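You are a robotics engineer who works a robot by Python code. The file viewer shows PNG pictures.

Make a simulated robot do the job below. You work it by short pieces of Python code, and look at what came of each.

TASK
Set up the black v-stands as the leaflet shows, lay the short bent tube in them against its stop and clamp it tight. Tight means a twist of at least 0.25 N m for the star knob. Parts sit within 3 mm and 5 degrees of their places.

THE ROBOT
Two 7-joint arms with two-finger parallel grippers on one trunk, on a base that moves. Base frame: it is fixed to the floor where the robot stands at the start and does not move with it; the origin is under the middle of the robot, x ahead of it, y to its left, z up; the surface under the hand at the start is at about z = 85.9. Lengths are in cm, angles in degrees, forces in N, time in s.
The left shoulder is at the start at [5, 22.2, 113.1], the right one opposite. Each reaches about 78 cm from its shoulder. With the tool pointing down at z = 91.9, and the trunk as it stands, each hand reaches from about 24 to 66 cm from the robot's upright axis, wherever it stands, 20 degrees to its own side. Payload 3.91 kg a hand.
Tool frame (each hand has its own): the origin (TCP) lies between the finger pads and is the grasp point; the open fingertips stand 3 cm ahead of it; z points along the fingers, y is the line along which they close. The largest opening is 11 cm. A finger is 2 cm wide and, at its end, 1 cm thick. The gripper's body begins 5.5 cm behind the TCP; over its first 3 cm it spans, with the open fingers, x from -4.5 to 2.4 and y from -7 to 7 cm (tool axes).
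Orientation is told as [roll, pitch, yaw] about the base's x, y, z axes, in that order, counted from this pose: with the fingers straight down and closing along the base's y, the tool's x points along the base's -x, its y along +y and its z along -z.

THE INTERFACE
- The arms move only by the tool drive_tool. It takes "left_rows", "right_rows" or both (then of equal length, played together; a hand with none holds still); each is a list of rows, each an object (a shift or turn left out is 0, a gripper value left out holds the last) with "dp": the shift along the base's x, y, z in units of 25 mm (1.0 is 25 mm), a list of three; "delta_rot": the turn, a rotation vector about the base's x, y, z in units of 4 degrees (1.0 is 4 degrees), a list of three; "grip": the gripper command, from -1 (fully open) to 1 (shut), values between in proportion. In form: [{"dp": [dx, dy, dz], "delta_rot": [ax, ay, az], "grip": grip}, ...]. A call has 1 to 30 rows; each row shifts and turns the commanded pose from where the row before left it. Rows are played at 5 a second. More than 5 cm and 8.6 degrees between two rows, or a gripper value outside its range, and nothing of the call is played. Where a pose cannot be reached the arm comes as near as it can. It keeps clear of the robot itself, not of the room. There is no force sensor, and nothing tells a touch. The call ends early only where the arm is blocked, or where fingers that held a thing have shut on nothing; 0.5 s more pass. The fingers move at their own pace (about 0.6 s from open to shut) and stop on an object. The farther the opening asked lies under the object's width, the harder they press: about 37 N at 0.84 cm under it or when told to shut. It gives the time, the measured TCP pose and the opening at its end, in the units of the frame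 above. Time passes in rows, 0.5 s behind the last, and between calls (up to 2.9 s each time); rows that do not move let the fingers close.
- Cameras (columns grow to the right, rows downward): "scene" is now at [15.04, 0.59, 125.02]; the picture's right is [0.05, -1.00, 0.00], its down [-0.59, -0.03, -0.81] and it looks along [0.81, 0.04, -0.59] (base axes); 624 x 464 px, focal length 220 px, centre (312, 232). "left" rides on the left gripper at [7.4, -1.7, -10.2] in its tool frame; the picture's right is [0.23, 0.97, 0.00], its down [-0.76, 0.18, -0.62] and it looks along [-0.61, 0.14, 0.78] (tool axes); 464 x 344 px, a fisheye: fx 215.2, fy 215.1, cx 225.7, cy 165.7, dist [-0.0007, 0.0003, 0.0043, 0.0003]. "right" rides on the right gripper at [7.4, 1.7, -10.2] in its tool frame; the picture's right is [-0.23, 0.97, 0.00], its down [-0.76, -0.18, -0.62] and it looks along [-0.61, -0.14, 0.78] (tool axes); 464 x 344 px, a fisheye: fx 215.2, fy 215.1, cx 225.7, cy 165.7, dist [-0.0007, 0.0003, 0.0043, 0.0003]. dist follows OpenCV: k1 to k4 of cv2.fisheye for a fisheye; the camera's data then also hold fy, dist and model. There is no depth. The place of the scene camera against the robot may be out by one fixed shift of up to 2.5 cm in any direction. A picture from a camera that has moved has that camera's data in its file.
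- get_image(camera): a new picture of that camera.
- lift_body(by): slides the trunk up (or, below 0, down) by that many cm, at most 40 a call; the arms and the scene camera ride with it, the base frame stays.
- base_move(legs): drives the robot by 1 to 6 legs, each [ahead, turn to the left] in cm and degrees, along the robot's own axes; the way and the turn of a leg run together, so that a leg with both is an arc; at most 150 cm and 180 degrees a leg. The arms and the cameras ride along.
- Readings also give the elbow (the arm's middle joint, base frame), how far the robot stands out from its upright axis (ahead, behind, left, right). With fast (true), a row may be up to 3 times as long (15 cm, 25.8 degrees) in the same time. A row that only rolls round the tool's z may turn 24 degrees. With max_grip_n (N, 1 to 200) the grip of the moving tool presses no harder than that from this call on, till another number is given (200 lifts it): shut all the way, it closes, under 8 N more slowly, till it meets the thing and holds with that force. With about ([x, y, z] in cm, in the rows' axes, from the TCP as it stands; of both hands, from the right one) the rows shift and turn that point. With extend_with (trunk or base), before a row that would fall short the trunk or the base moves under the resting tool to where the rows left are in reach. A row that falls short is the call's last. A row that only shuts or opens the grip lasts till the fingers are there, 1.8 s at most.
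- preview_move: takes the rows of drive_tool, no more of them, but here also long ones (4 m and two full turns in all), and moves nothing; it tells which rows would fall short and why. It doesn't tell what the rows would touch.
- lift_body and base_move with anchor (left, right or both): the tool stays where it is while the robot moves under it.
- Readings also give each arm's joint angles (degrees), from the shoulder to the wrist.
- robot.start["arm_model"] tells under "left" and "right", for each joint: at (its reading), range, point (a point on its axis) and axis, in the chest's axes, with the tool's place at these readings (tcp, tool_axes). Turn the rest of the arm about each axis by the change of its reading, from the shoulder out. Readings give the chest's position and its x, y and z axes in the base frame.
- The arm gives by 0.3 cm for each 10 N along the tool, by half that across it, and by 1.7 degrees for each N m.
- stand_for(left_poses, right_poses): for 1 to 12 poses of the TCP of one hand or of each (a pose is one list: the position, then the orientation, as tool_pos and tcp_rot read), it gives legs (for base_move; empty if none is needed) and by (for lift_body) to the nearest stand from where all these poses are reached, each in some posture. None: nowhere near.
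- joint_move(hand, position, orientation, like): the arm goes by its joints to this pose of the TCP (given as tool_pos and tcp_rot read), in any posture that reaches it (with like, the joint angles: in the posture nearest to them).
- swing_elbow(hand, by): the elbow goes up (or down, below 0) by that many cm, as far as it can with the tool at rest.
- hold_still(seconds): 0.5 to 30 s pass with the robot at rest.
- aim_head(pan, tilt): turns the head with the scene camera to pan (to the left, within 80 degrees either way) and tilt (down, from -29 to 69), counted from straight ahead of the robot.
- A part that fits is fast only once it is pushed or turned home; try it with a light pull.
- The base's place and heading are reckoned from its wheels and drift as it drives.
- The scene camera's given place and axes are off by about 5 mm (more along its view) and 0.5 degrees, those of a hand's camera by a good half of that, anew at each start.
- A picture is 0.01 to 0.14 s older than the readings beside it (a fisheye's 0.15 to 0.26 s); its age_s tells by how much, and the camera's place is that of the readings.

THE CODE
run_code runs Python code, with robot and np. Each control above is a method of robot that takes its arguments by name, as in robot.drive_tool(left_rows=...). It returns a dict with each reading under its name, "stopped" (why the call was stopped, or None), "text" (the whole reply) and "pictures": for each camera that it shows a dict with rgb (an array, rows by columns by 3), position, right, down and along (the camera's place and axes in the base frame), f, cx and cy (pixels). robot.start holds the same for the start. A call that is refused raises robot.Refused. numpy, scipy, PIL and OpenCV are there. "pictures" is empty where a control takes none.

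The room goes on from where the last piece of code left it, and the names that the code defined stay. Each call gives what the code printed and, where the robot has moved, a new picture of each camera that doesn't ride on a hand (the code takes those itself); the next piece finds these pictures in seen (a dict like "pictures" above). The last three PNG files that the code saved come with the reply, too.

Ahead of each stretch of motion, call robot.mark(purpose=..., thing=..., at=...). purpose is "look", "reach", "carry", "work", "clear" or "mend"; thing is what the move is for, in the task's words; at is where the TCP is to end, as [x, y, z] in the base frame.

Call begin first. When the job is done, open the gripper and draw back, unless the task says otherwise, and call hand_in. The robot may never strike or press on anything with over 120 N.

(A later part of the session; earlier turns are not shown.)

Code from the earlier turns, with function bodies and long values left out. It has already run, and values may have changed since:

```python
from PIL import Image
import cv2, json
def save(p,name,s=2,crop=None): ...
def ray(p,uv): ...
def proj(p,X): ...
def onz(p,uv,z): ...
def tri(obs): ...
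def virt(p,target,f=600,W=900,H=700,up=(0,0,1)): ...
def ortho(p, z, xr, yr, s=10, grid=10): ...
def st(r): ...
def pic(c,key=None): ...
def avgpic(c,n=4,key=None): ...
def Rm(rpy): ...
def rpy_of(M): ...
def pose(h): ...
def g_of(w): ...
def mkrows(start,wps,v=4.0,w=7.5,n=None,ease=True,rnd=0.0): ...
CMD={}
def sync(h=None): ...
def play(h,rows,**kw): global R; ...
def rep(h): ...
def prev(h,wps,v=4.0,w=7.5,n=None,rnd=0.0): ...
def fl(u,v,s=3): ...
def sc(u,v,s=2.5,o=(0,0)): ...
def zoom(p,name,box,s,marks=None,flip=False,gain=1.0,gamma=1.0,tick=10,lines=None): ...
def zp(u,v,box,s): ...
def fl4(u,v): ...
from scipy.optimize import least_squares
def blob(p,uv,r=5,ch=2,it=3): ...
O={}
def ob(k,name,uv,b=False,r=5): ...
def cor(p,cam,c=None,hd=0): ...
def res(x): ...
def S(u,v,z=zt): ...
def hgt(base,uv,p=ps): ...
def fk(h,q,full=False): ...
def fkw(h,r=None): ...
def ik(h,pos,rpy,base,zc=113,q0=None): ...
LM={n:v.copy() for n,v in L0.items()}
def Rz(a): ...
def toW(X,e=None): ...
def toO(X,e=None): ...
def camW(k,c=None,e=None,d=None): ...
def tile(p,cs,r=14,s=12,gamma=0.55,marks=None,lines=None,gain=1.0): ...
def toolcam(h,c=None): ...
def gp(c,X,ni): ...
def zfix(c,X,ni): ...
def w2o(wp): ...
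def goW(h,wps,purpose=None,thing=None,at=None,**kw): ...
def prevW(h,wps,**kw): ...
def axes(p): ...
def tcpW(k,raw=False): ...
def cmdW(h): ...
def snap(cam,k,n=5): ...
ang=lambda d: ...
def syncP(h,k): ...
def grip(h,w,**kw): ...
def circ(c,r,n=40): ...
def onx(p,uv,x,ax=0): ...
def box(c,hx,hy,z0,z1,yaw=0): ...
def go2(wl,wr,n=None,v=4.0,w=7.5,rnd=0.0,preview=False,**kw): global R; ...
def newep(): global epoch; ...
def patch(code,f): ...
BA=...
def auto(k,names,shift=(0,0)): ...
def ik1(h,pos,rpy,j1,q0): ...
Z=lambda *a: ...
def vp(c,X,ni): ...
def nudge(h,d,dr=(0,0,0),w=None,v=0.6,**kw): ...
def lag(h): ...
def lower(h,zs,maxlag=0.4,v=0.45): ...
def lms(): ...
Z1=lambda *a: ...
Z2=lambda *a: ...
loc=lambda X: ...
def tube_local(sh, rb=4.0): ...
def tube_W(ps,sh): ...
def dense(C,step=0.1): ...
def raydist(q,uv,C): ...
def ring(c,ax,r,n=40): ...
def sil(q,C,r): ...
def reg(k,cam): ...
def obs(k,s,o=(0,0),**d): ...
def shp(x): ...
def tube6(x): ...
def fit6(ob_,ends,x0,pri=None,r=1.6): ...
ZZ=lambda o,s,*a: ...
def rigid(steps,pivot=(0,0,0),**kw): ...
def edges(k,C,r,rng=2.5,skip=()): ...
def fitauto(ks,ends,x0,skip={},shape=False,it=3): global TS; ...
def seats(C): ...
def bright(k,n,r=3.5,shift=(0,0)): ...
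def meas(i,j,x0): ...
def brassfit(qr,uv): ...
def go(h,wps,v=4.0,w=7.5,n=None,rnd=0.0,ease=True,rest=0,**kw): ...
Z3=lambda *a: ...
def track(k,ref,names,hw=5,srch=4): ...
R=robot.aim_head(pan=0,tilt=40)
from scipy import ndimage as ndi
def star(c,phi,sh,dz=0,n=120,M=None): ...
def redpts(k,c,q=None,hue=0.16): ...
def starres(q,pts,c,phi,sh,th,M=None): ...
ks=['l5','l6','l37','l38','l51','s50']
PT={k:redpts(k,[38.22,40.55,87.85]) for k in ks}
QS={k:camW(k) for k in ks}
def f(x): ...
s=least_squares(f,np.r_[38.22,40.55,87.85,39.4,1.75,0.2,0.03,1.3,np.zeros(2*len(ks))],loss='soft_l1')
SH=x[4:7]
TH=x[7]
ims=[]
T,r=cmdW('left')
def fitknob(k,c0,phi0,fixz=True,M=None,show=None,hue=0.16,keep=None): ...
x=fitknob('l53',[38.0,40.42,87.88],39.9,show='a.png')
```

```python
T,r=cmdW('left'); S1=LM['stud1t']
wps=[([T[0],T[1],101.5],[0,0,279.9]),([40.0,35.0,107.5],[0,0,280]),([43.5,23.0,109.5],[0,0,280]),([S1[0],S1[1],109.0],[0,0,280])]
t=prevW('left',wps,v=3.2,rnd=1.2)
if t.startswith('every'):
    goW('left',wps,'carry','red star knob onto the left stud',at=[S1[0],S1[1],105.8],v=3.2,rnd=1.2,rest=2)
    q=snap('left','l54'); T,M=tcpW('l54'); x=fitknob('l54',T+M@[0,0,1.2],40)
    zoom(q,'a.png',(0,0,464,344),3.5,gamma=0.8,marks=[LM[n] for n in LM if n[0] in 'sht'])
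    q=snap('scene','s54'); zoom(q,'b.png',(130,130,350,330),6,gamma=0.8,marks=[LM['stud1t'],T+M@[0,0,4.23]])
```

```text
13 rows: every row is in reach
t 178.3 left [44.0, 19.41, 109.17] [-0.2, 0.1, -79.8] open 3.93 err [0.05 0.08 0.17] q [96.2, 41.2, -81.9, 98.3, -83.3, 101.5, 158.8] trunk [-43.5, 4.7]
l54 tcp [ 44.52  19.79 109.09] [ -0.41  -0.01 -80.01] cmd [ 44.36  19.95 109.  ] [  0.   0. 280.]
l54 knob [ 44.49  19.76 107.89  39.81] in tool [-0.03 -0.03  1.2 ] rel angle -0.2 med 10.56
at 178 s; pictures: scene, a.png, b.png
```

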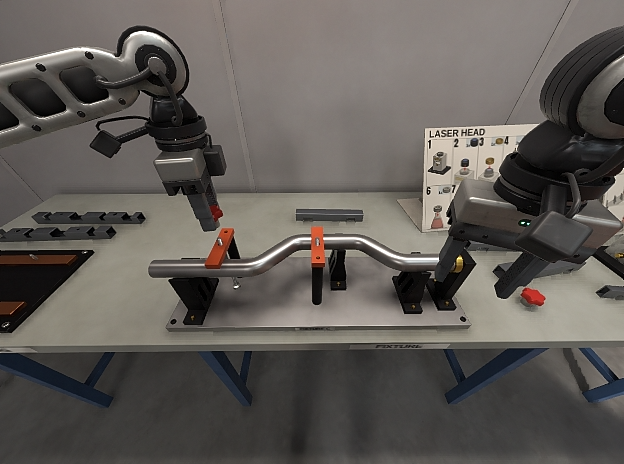

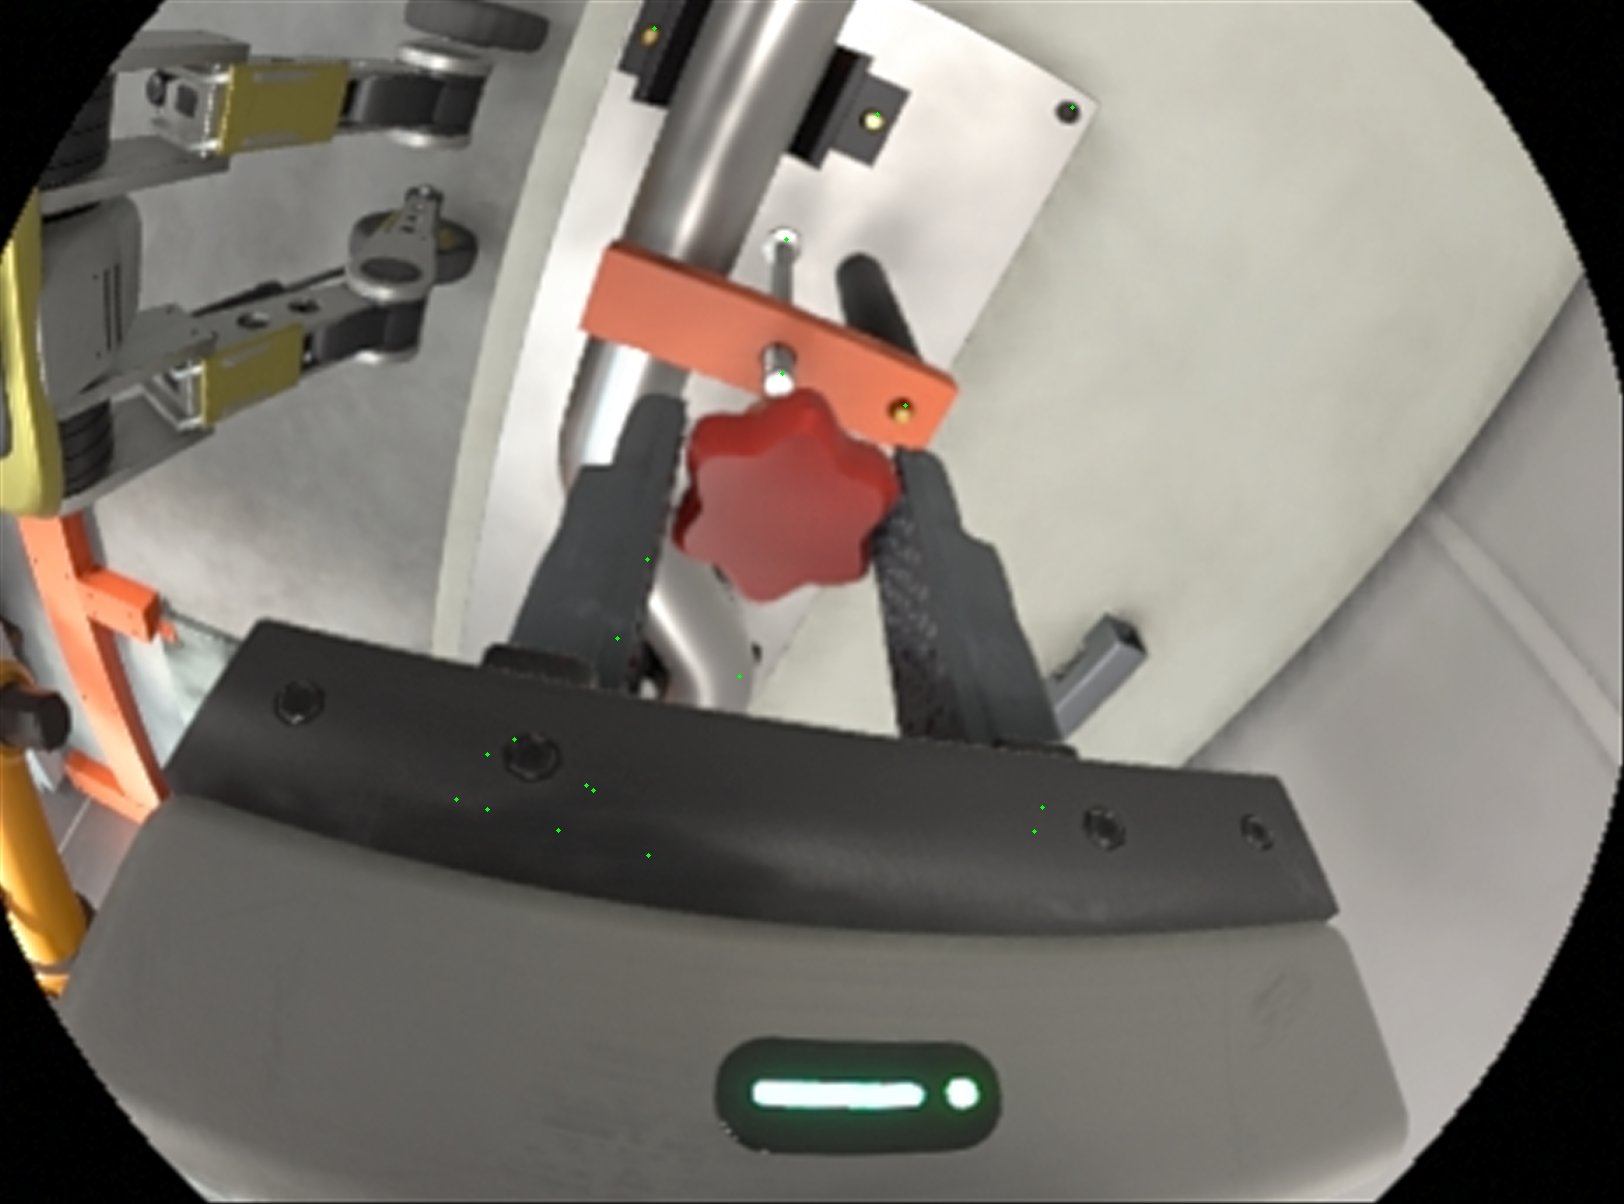

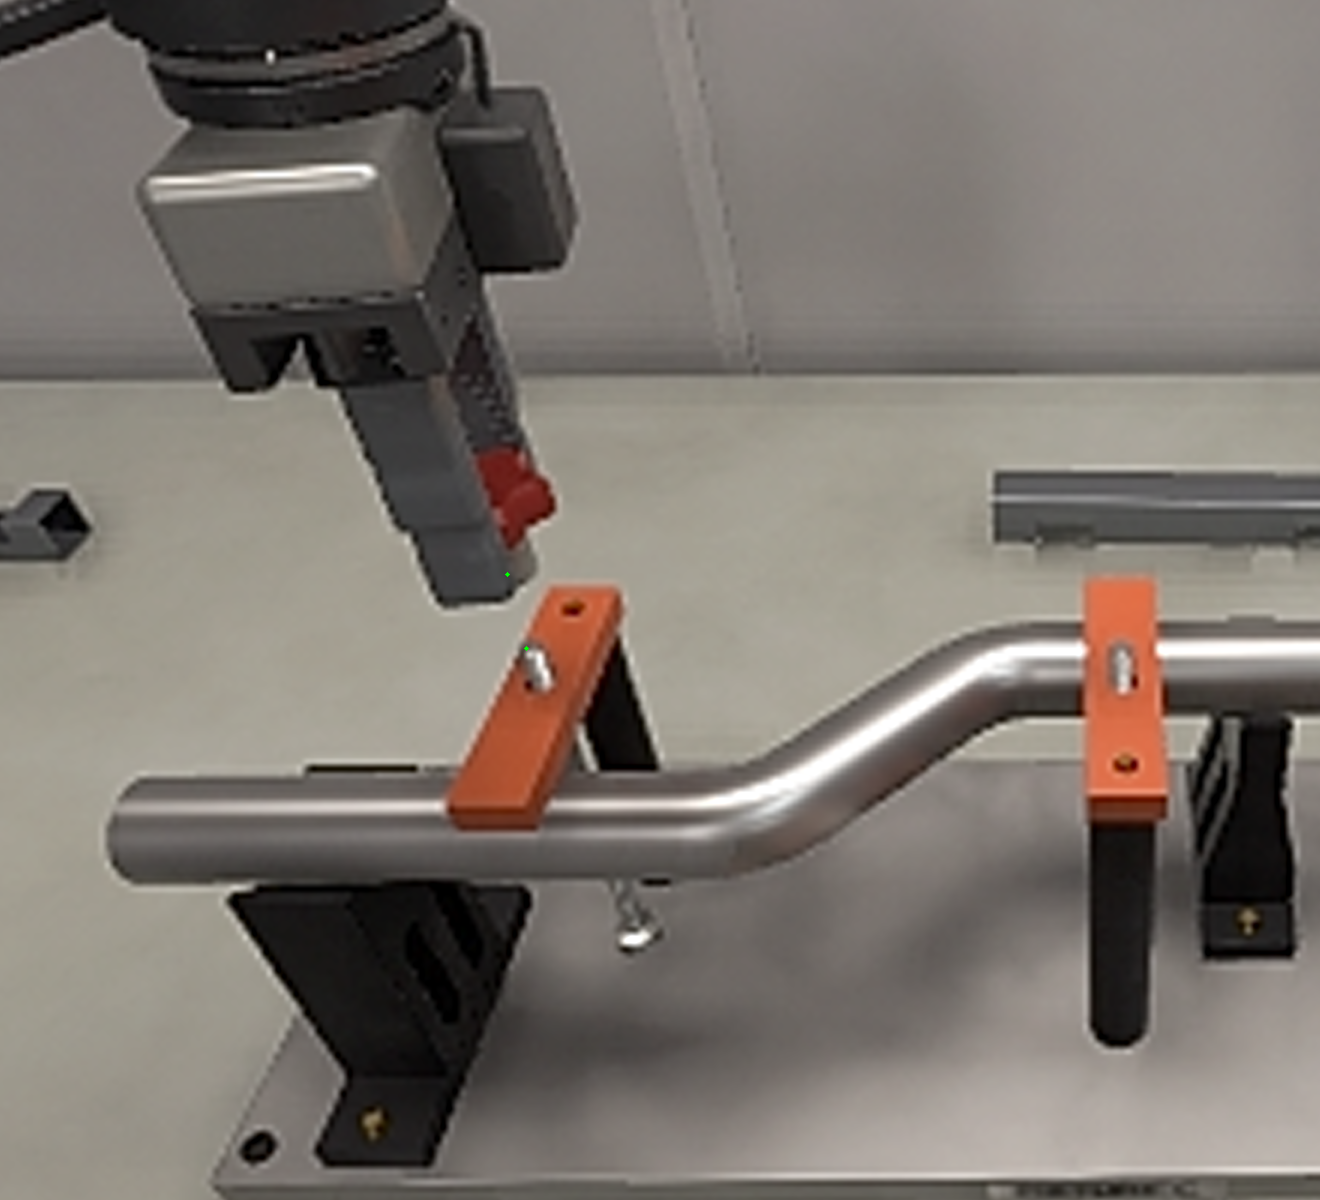

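```python
auto('l54',['sBL'],(-1,1)); obs('l54',3.5,stud1t=(778,381),heel1t=(902,412),tp1f=(873,120),tp1n=(650,35),stud1b=(782,243)); BA()
T,M=tcpW('l54'); print(T,rpy_of(M),'hub',T+M@[0,0,4.23],'stud',LM['stud1t'],LM['stud1b'],LM['heel1t'])
q=camW('l54'); u,v=proj(q,LM['stud1t'])[0]; S1=LM['stud1t']
zoom(q,'a.png',(u-45,v-30,u+45,v+30),16,gamma=1.0,lines=[circ(S1,0.4),circ(S1-[0,0,1.45],0.4),circ(T+M@[0,0,4.23],0.9),circ(LM['heel1t'],0.25)])
print(onz(q,np.array([O[('l54','stud1t')]]),102.0))
print([(k,(O[(k,n)]-proj(camW(k),LM[n])[0]).round(1)) for k,n in O if n=='stud1t'])
```

```text
sBL [-1.4  1.4]; 
cost 119.3 955 {'scene': array([ 0.52, -0.37,  0.4 , -0.48, -0.25, -0.03, -0.76,  0.25, -0.89]), 'left': array([ 0.04, -0.02,  0.44,  0.02,  0.34, -0.06]), 'right': array([0.18, 0.05, 0.47, 0.05, 0.14, 0.08])} EP [ 0.4   0.67 -0.19] d l54 [-0.05  0.08  0.01  0.25 -0.07  0.04] zplate 86.83
[ 44.54  19.96 109.08] [ -0.3    0.22 -80.01] hub [ 44.51  19.97 104.85] stud [ 44.35  19.95 102.  ] [44.35 19.96 86.92] [ 47.9   19.95 100.73]
[[ 44.36  19.95 102.  ]]
[('scene', array([0.2, 0.2])), ('right', array([-0.3, -0.5])), ('left', array([-0.2,  0.6])), ('l2', array([0.2, 0. ])), ('s2', array([0.3, 0.1])), ('s16', array([-0.3,  0.5])), ('l33', array([ 0.7, -0.3])), ('l43', array([0.2, 0.1])), ('r46', array([-0.3,  0.2])), ('r47', array([0.2, 0.2])), ('r48', array([ 0.6, -0. ])), ('l49', array([0.1, 0. ])), ('l54', array([0.2, 0.1]))]
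at 178 s; pictures: a.png
```

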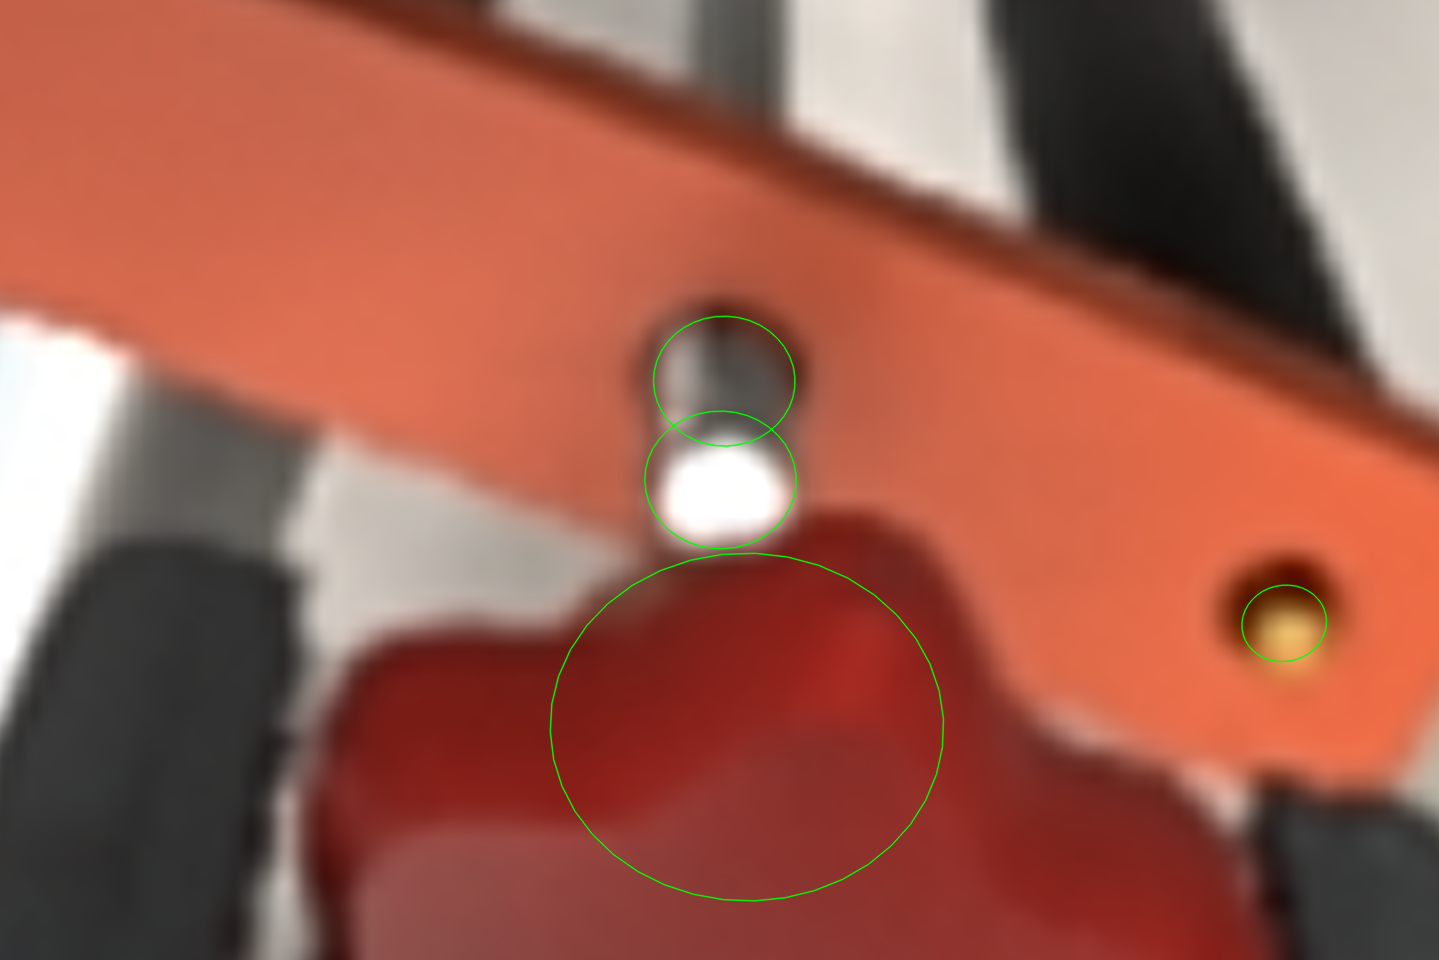

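```python
T,r=cmdW('left'); goW('left',[([T[0]-0.16,T[1]-0.02,106.55],r)],v=1.2,rest=2)
def chk1(k,ref='l54',names=('sBL','heel1t','tp1f','tp1n','stud1b')):
    q=snap('left',k); track(k,ref,list(names)); BA(False)
    T,M=tcpW(k); S1=LM['stud1t']; print(T,rpy_of(M),'hub-stud',T+M@[0,0,4.23]-S1)
    q=camW(k); zoom(q,'a.png',(140,0,340,190),7,gamma=0.9,lines=[circ(S1,0.4),circ(S1-[0,0,1.45],0.47),circ(T+M@[0,0,4.23],0.9),circ(LM['heel1t'],0.25)],marks=[LM[n] for n in names])
    q=snap('scene','s'+k[1:]); zoom(q,'b.png',(190,205,260,275),14,gamma=0.8,marks=[LM['stud1t'],T+M@[0,0,4.23]])
chk1('l55')
```

```text
t 179.6 left [43.82, 19.22, 106.5] [-0.3, 0.0, -80.0] open 3.93 err [ 0.03 -0.09 -0.05] q [94.7, 42.0, -84.7, 100.3, -84.8, 97.8, 159.3] trunk [-43.5, 4.7]
l55 tcp [ 44.38  19.81 106.4 ] [ -0.26  -0.07 -80.09] cmd [ 44.25  19.98 106.55] [  0.     0.   279.96]
sBL [0.25 0.75] 0.98; heel1t [1.   0.25] 0.4; tp1f [0.75 0.5 ] 0.96; Traceback (most recent call last):
  File "code119", line 7, in <module>
    chk1('l55')
    ~~~~^^^^^^^
  File "code119", line 3, in chk1
    q=snap('left',k); track(k,ref,list(names)); BA(False)
                      ~~~~~^^^^^^^^^^^^^^^^^^^
  File "code107", line 6, in track
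    u0=O[(ref,n)]; u1=proj(q,LM[n])[0]
                             ~~^^^
KeyError: 'tp1n'
at 180 s; pictures: scene
```

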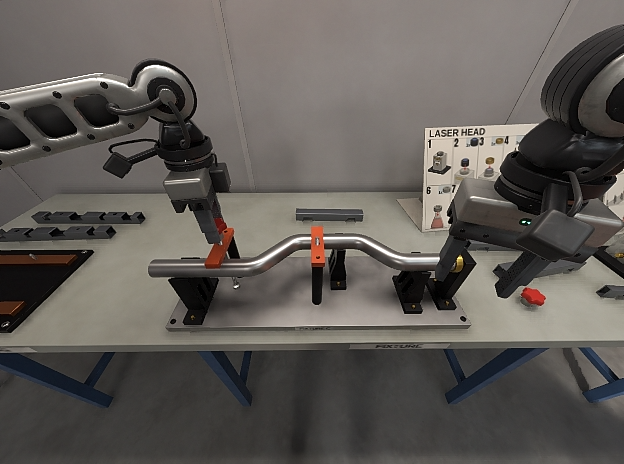

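```python
print([n for n in LM if n[0]=='t'])
for n in LM:
    if n[0]=='t' and np.linalg.norm(proj(camW('l54'),LM[n])[0]-O[('l54','tp1n')])<5: print(n,LM[n]); nn=n
O[('l54',nn)]=O.pop(('l54','tp1n'))
def chk1(k,ref='l54',names=('sBL','tp1f',nn,'stud1b'),new=True):
    if new: q=snap('left',k)
    track(k,ref,list(names)); BA(False)
    T,M=tcpW(k); S1=LM['stud1t']; print(T,rpy_of(M),'hub-stud',T+M@[0,0,4.23]-S1)
    q=camW(k); zoom(q,'a.png',(140,0,340,190),7,gamma=0.9,lines=[circ(S1,0.4),circ(S1-[0,0,1.45],0.47),circ(T+M@[0,0,4.23],0.9),circ(LM['heel1t'],0.25),onz(camW('l54'),ZZ((0,0),3.5,(581,326),(612,245),(957,393),(930,447)),100.5)],marks=[LM[n] for n in names])
    q=snap('scene','s'+k[1:]); zoom(q,'b.png',(190,205,260,275),14,gamma=0.8,marks=[LM['stud1t'],T+M@[0,0,4.23]])
chk1('l55',new=False)
```

```text
['tp1', 'tp2n', 'tp4f', 'tp3n', 'tp4n', 'tp2f', 'tp3f', 'tp1f']
tp1 [36.16 26.44 88.28]
sBL [0.25 0.75] 0.98; tp1f [0.75 0.5 ] 0.96; tp1 [0.25 0.5 ] 0.97; stud1b [0.25 0.  ] 0.96; 
[ 44.34  19.85 106.4 ] [ -0.3   -0.04 -80.  ] hub-stud [-0.03 -0.11  0.17]
at 180 s; pictures: a.png, b.png
```

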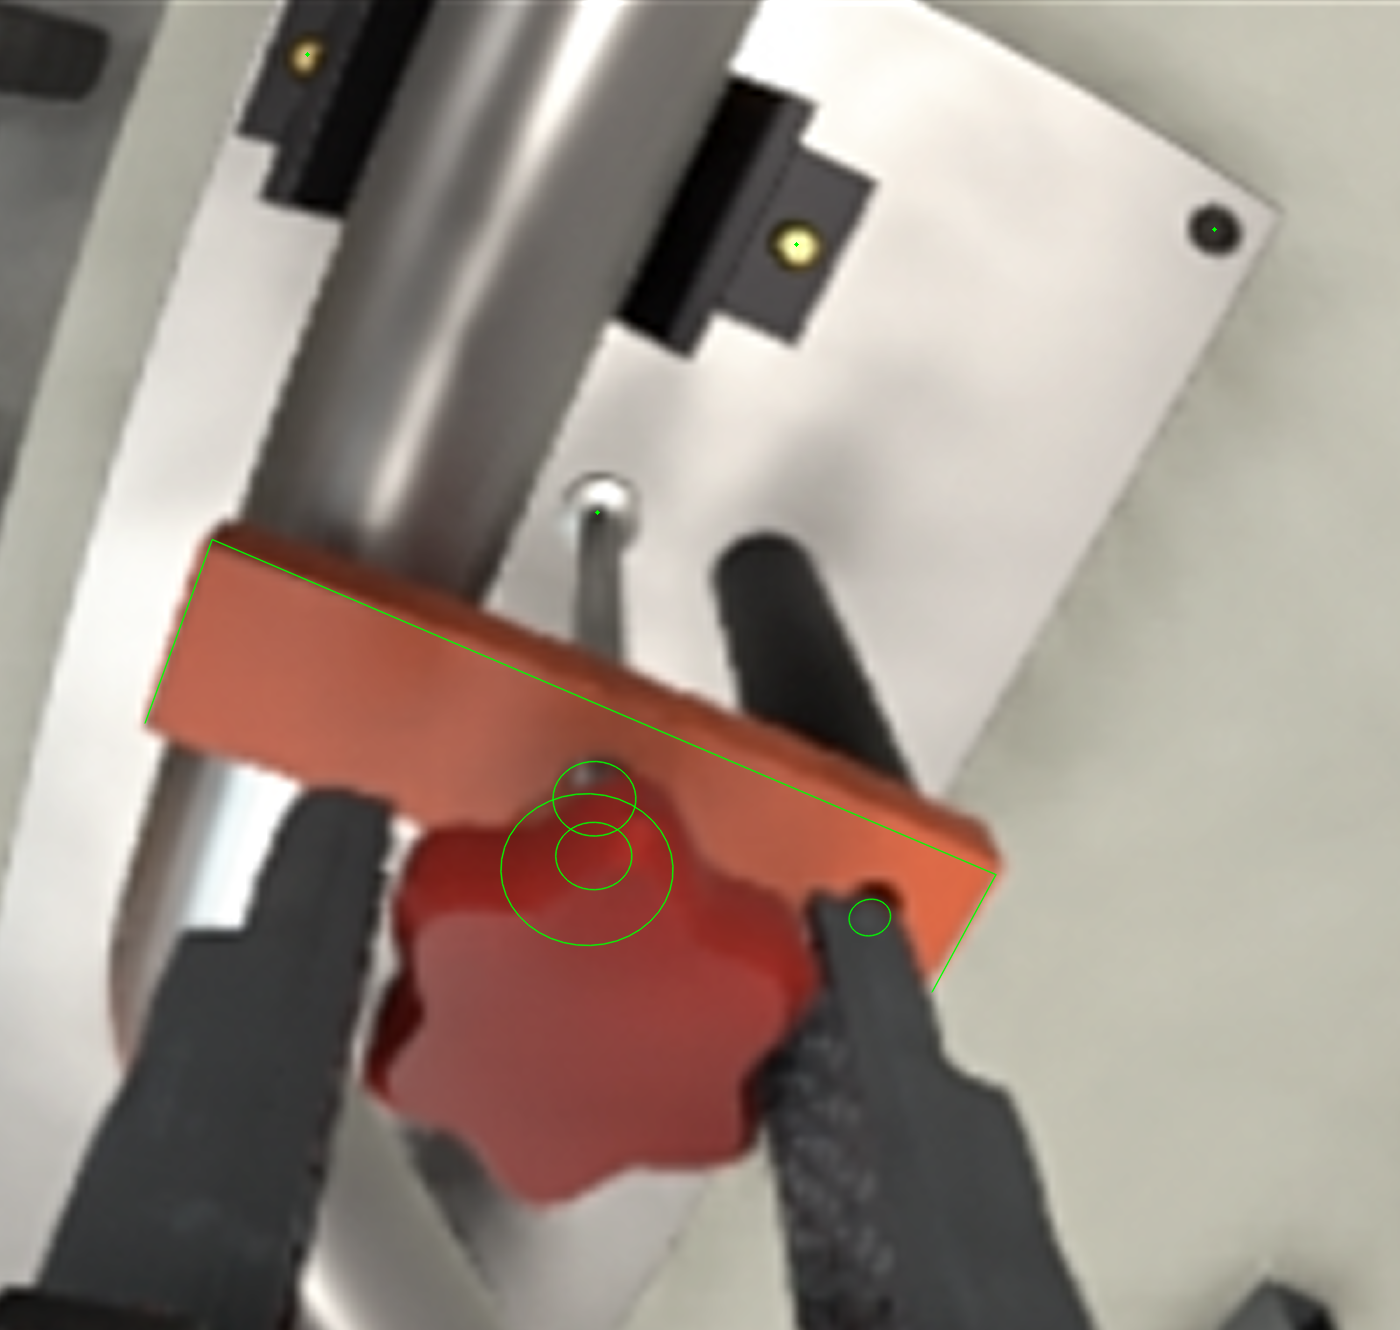

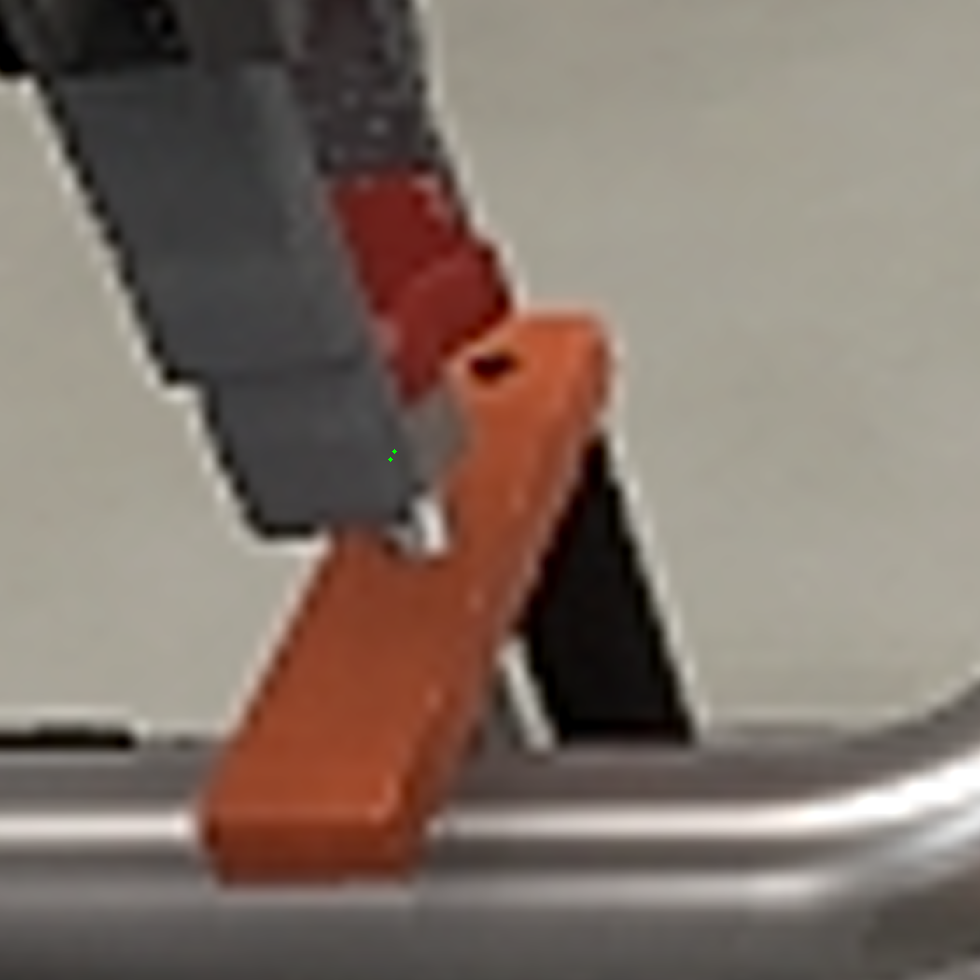

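```python
T,r=cmdW('left'); goW('left',[([T[0]+0.02,T[1]+0.13,106.5],r)],v=0.5,ease=False)
ok=lower('left',[106.05,105.7,105.4],maxlag=0.15,v=0.3); print(ok)
chk1('l56')
```

```text
t 180.1 left [43.74, 19.36, 106.5] [-0.3, 0.0, -80.0] open 3.93 err [-0.07 -0.08  0.  ] q [94.7, 42.2, -84.7, 100.2, -84.7, 97.9, 159.2] trunk [-43.5, 4.7]
t 180.8 left [43.76, 19.22, 106.1] [0.0, 0.1, -79.9] open 3.93 err [-0.05 -0.22  0.05] q [94.4, 42.3, -84.8, 100.6, -85.1, 97.4, 159.3] trunk [-43.5, 4.7]
t 181.5 left [43.83, 19.22, 105.91] [-0.1, -0.2, -79.9] open 3.93 err [ 0.02 -0.22  0.21] q [94.0, 42.5, -84.9, 100.8, -85.5, 96.9, 159.2] trunk [-43.5, 4.7]
False
l56 tcp [ 44.27  19.97 105.68] [ -0.09  -0.15 -79.99] cmd [ 44.25  20.12 105.7 ] [  0.     0.   279.98]
sBL [-0.75 -0.5 ] 0.97; tp1f [-0.5 -0.5] 0.94; tp1 [-2.75  4.  ] 0.45; stud1b [-0.75 -1.25] 0.97; 
[ 44.34  19.95 105.73] [  0.01  -0.2  -79.92] hub-stud [ 0.   -0.02 -0.51]
at 182 s; pictures: scene, a.png, b.png
```

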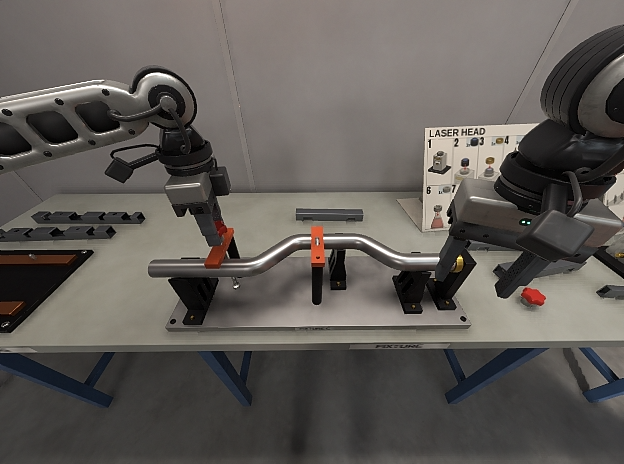

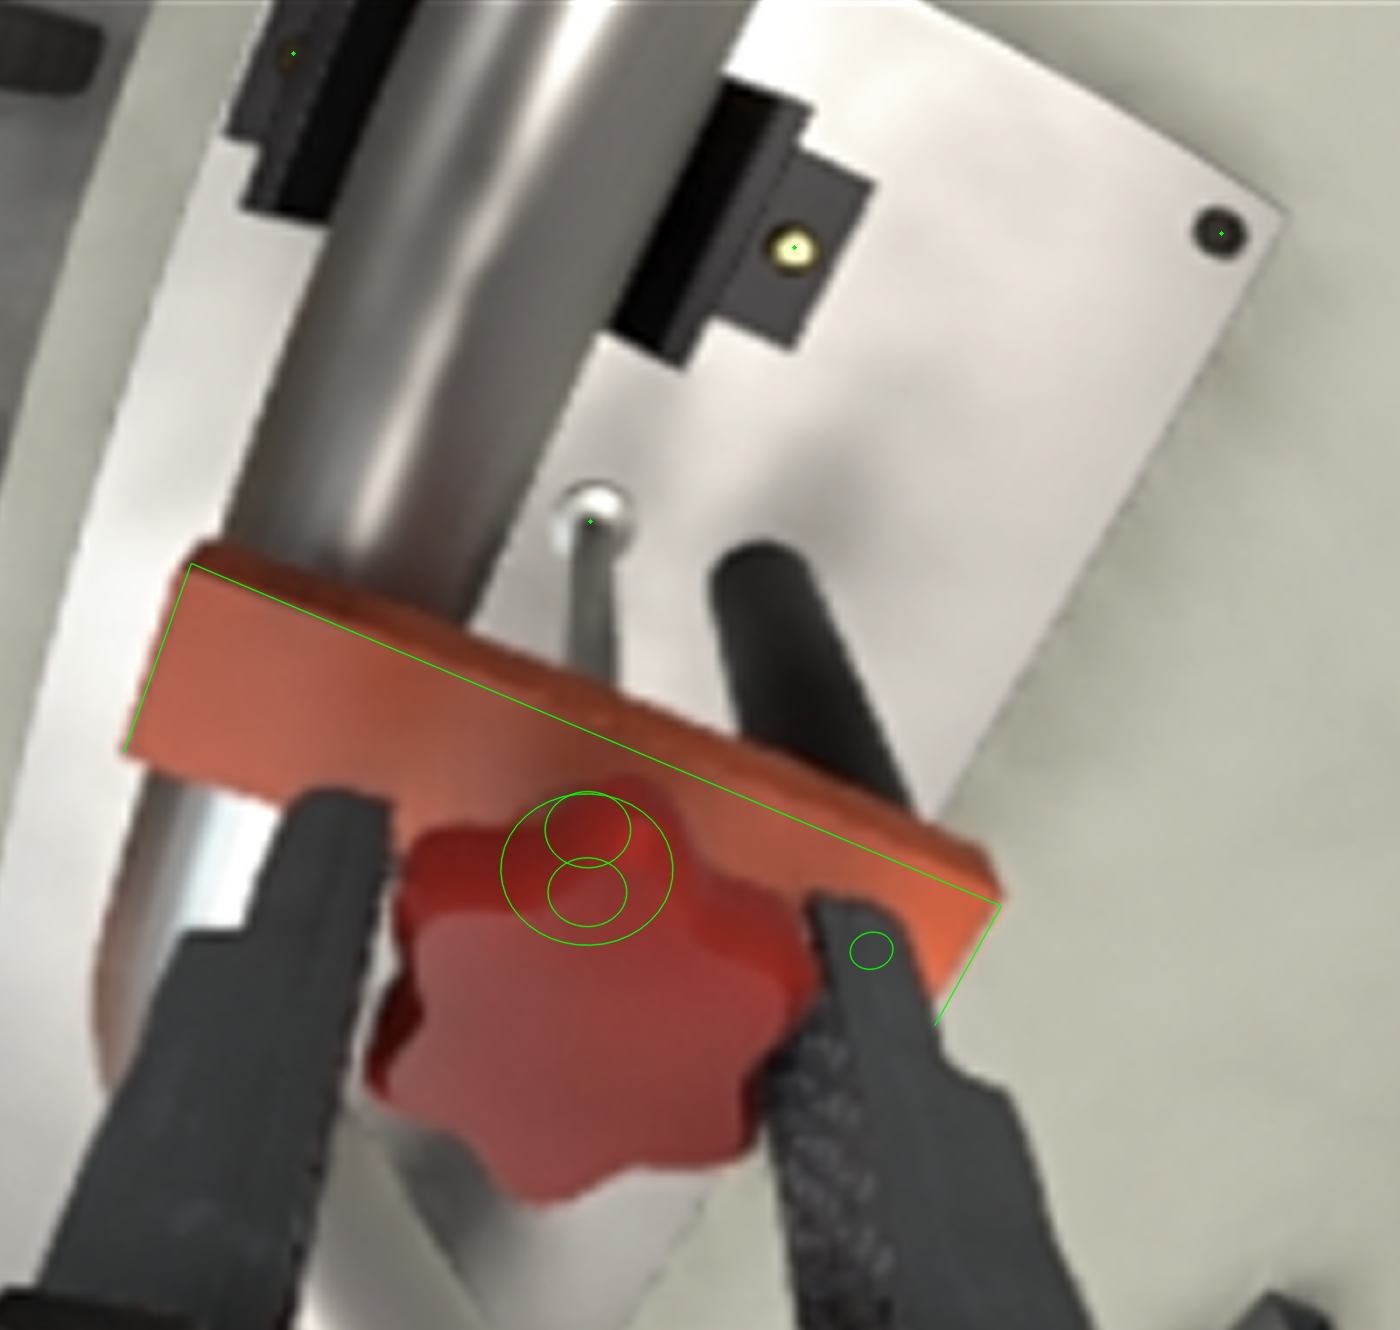

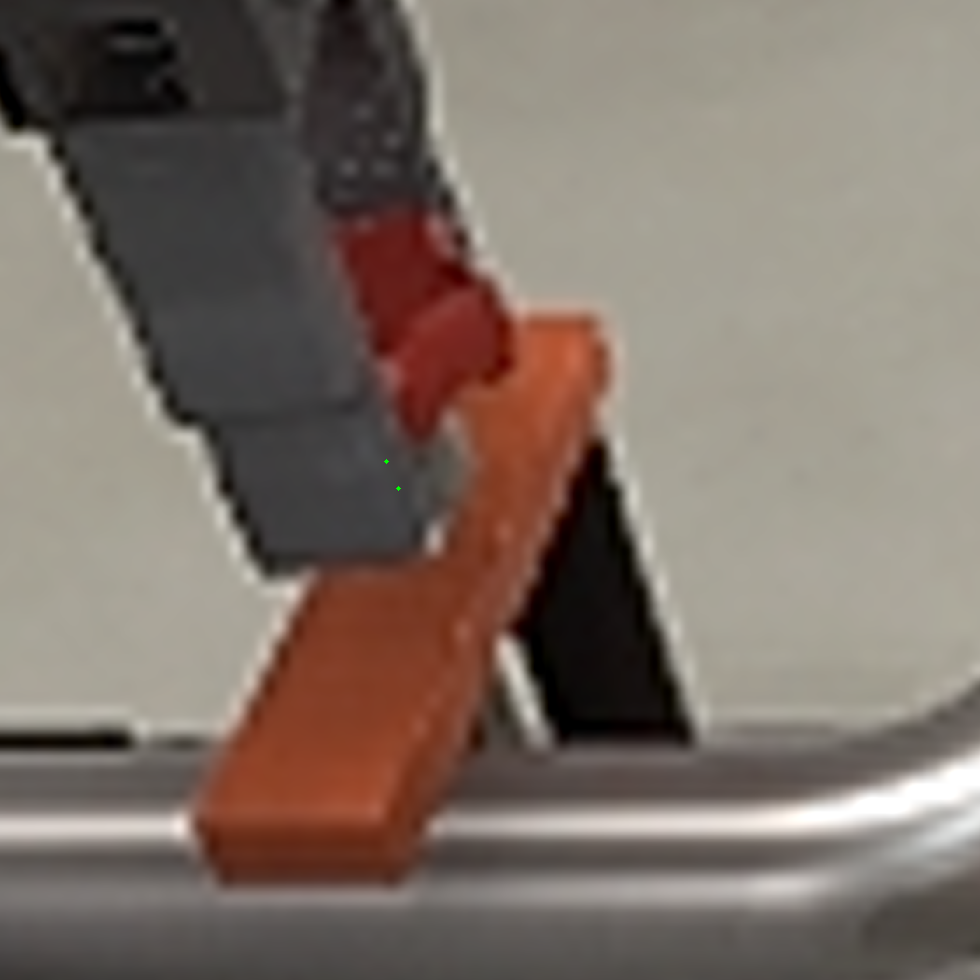

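```python
ok=lower('left',[105.45,105.2,104.95],maxlag=0.28,v=0.3); print(ok)
chk1('l57')
```

```text
t 182.1 left [43.79, 19.14, 105.54] [-0.1, -0.2, -79.9] open 3.93 err [-0.02 -0.3   0.09] q [93.7, 42.6, -85.0, 100.9, -85.7, 96.7, 159.2] trunk [-43.5, 4.7]
t 182.6 left [43.8, 19.19, 105.38] [-0.1, -0.2, -79.9] open 3.93 err [-0.01 -0.25  0.18] q [93.5, 42.5, -85.2, 100.8, -86.0, 96.4, 159.2] trunk [-43.5, 4.7]
t 183.0 left [43.79, 19.19, 105.38] [0.0, -0.2, -79.9] open 3.93 err [-0.02 -0.25  0.43] q [93.4, 42.6, -85.1, 100.9, -86.0, 96.4, 159.2] trunk [-43.5, 4.7]
False
l57 tcp [ 44.26  19.95 105.22] [  0.    -0.21 -79.99] cmd [ 44.26  20.12 104.95] [  0.     0.   279.99]
sBL [-1.   -0.75] 0.96; tp1f [-1.   -0.75] 0.93; tp1 [-1.5  -0.75] 0.8; stud1b [-1.25 -1.  ] 0.96; 
[ 44.38  19.93 105.23] [  0.14  -0.26 -79.94] hub-stud [ 0.05 -0.05 -1.  ]
at 183 s; pictures: scene, a.png, b.png
```

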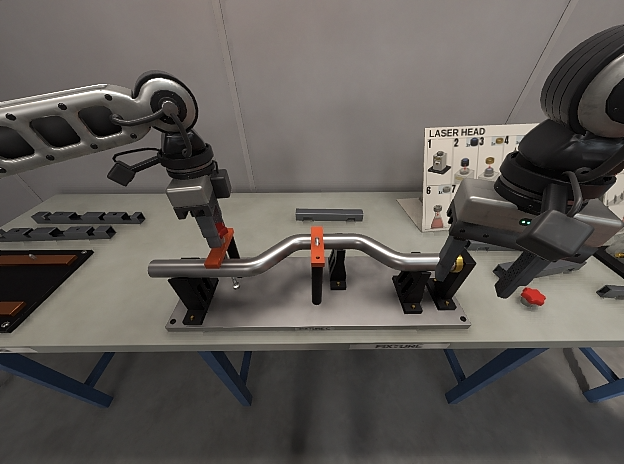

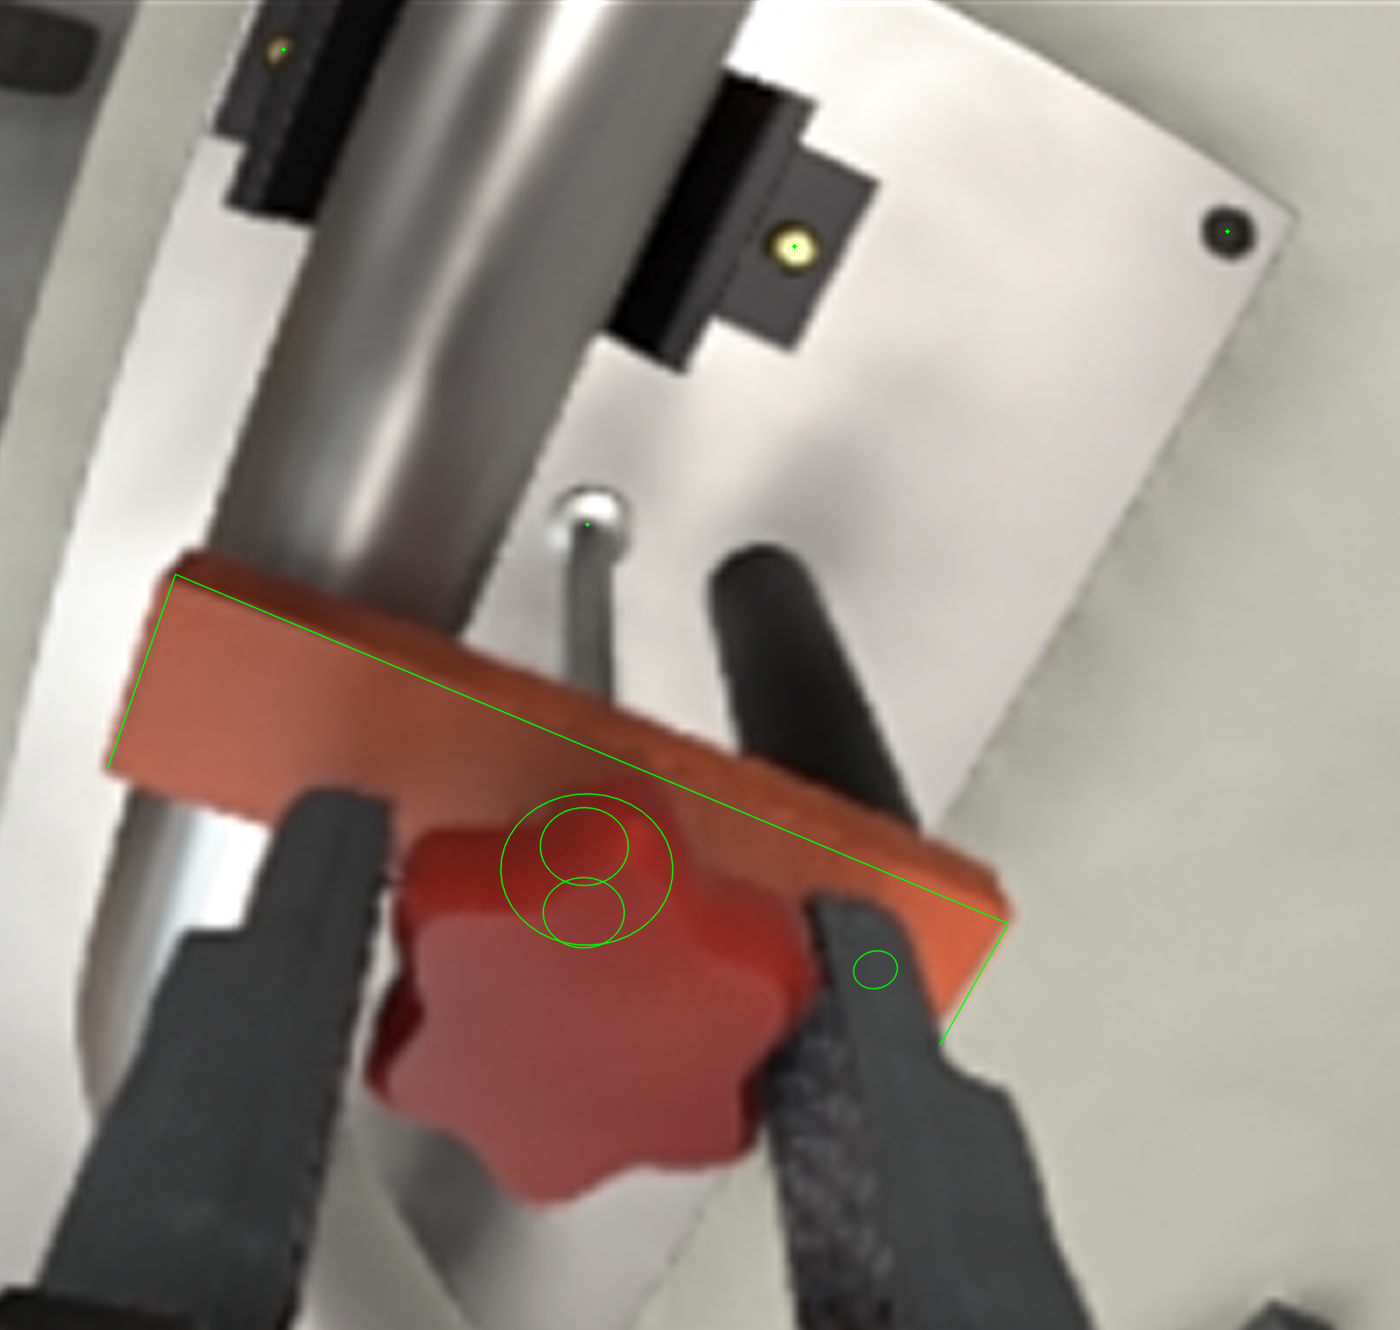

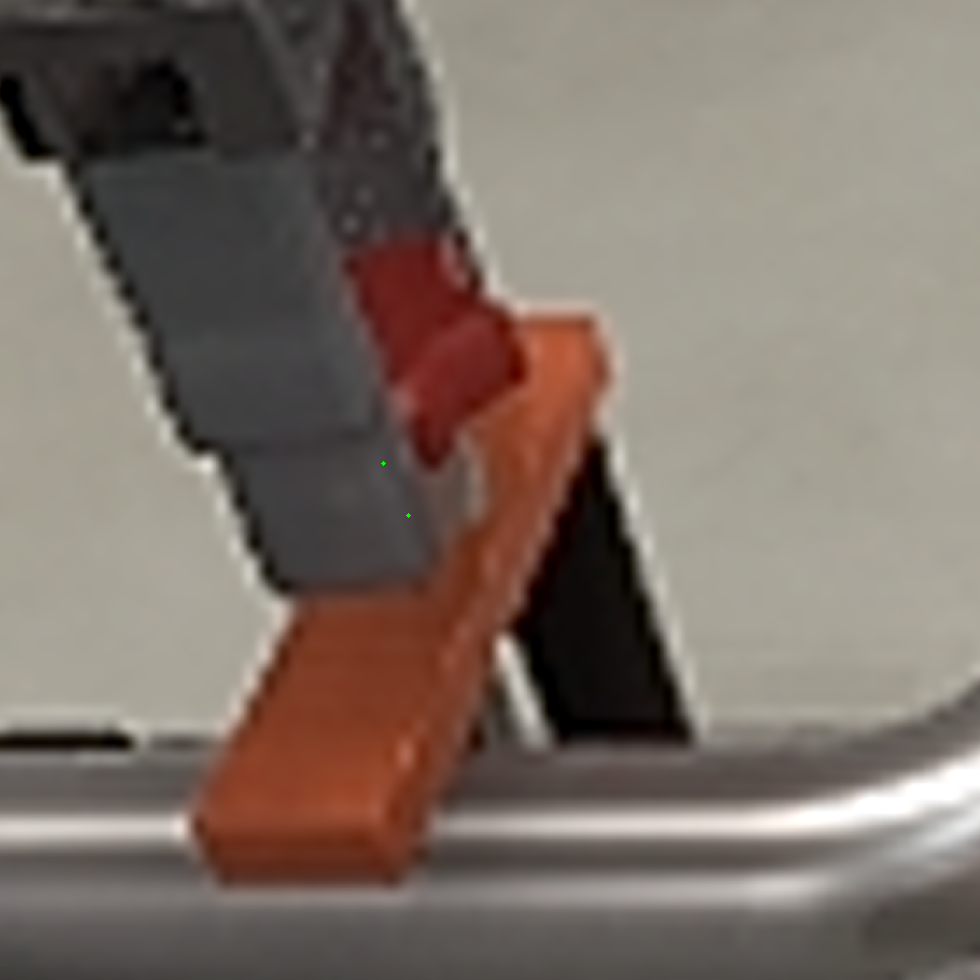

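```python
def rollrows(deg,w=22.0,ease=True):
    n=int(np.ceil(abs(deg)/w+(1 if ease and abs(deg)>1.5*w else 0))); sp=np.ones(n)
    if ease and n>=3: sp[0]=sp[-1]=0.5
    return [dict(dp=[0,0,0],delta_rot=[0,0,float(deg*s/sp.sum()/4)]) for s in sp]
def roll(h,deg,w=22.0,rest=0,pre=[],post=[],**kw):
    play(h,pre+rollrows(deg,w)+[dict(dp=[0,0,0])]*rest+post,**kw)
    p,r=CMD[h]; CMD[h]=(p,r+[0,0,deg]); rep(h)
    print('  yaw lag',round((pose(h)[1][2]-CMD[h][1][2]+180)%360-180,2))
    if R['stopped']: print(R['text'])
    return not R['stopped']
def kchk(h,k,show='a.png',zt=1.2,rel=0):
    q=snap(h,k); T,M=tcpW(k); best=None
    pts=redpts(k,T+M@[0,0,zt],q,0.07); c=T+M@[0,0,zt]; yw=rpy_of(M)[2]
    sc=[np.mean(np.minimum(np.abs(starres(q,pts,c,yw+a,SH,TH)),0.15)) for a in range(-30,30,3)]
    return fitknob(k,c,yw-30+3*int(np.argmin(sc)),fixz=False,show=show,hue=0.07)
fitknob('l57',tcpW('l57')[0]-[0,0,1.2],40,fixz=False,hue=0.07)
t=robot.preview_move(left_rows=rollrows(-324))['text']; print(t)
if t.startswith('every'):
    robot.mark(purpose='work',thing='screw the left star knob down',at=[43.8,19.2,105.0])
    roll('left',-180,rest=1); kchk('left','l58')
```

```text
l57 knob [ 44.36  19.98 104.14  39.81] in tool [ 0.06 -0.02  1.09] rel angle -0.2 med 0.71
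every row is in reach
t 185.4 left [43.75, 19.34, 105.32] [-0.2, 0.4, 100.8] open 3.93 err [-0.06 -0.1   0.37] q [92.1, 42.6, -83.3, 101.0, -87.0, 97.3, -20.2] trunk [-43.5, 4.7]
  yaw lag 0.65
l58 tcp [ 44.25  19.88 105.2 ] [ -0.23   0.42 100.54] cmd [ 44.28  20.12 104.95] [ 0.    0.   99.99]
l58 knob [ 44.27  19.83 104.09 101.05] in tool [0.04 0.   1.11] rel angle 0.5 med 0.9
at 185 s; pictures: scene, a.png
```

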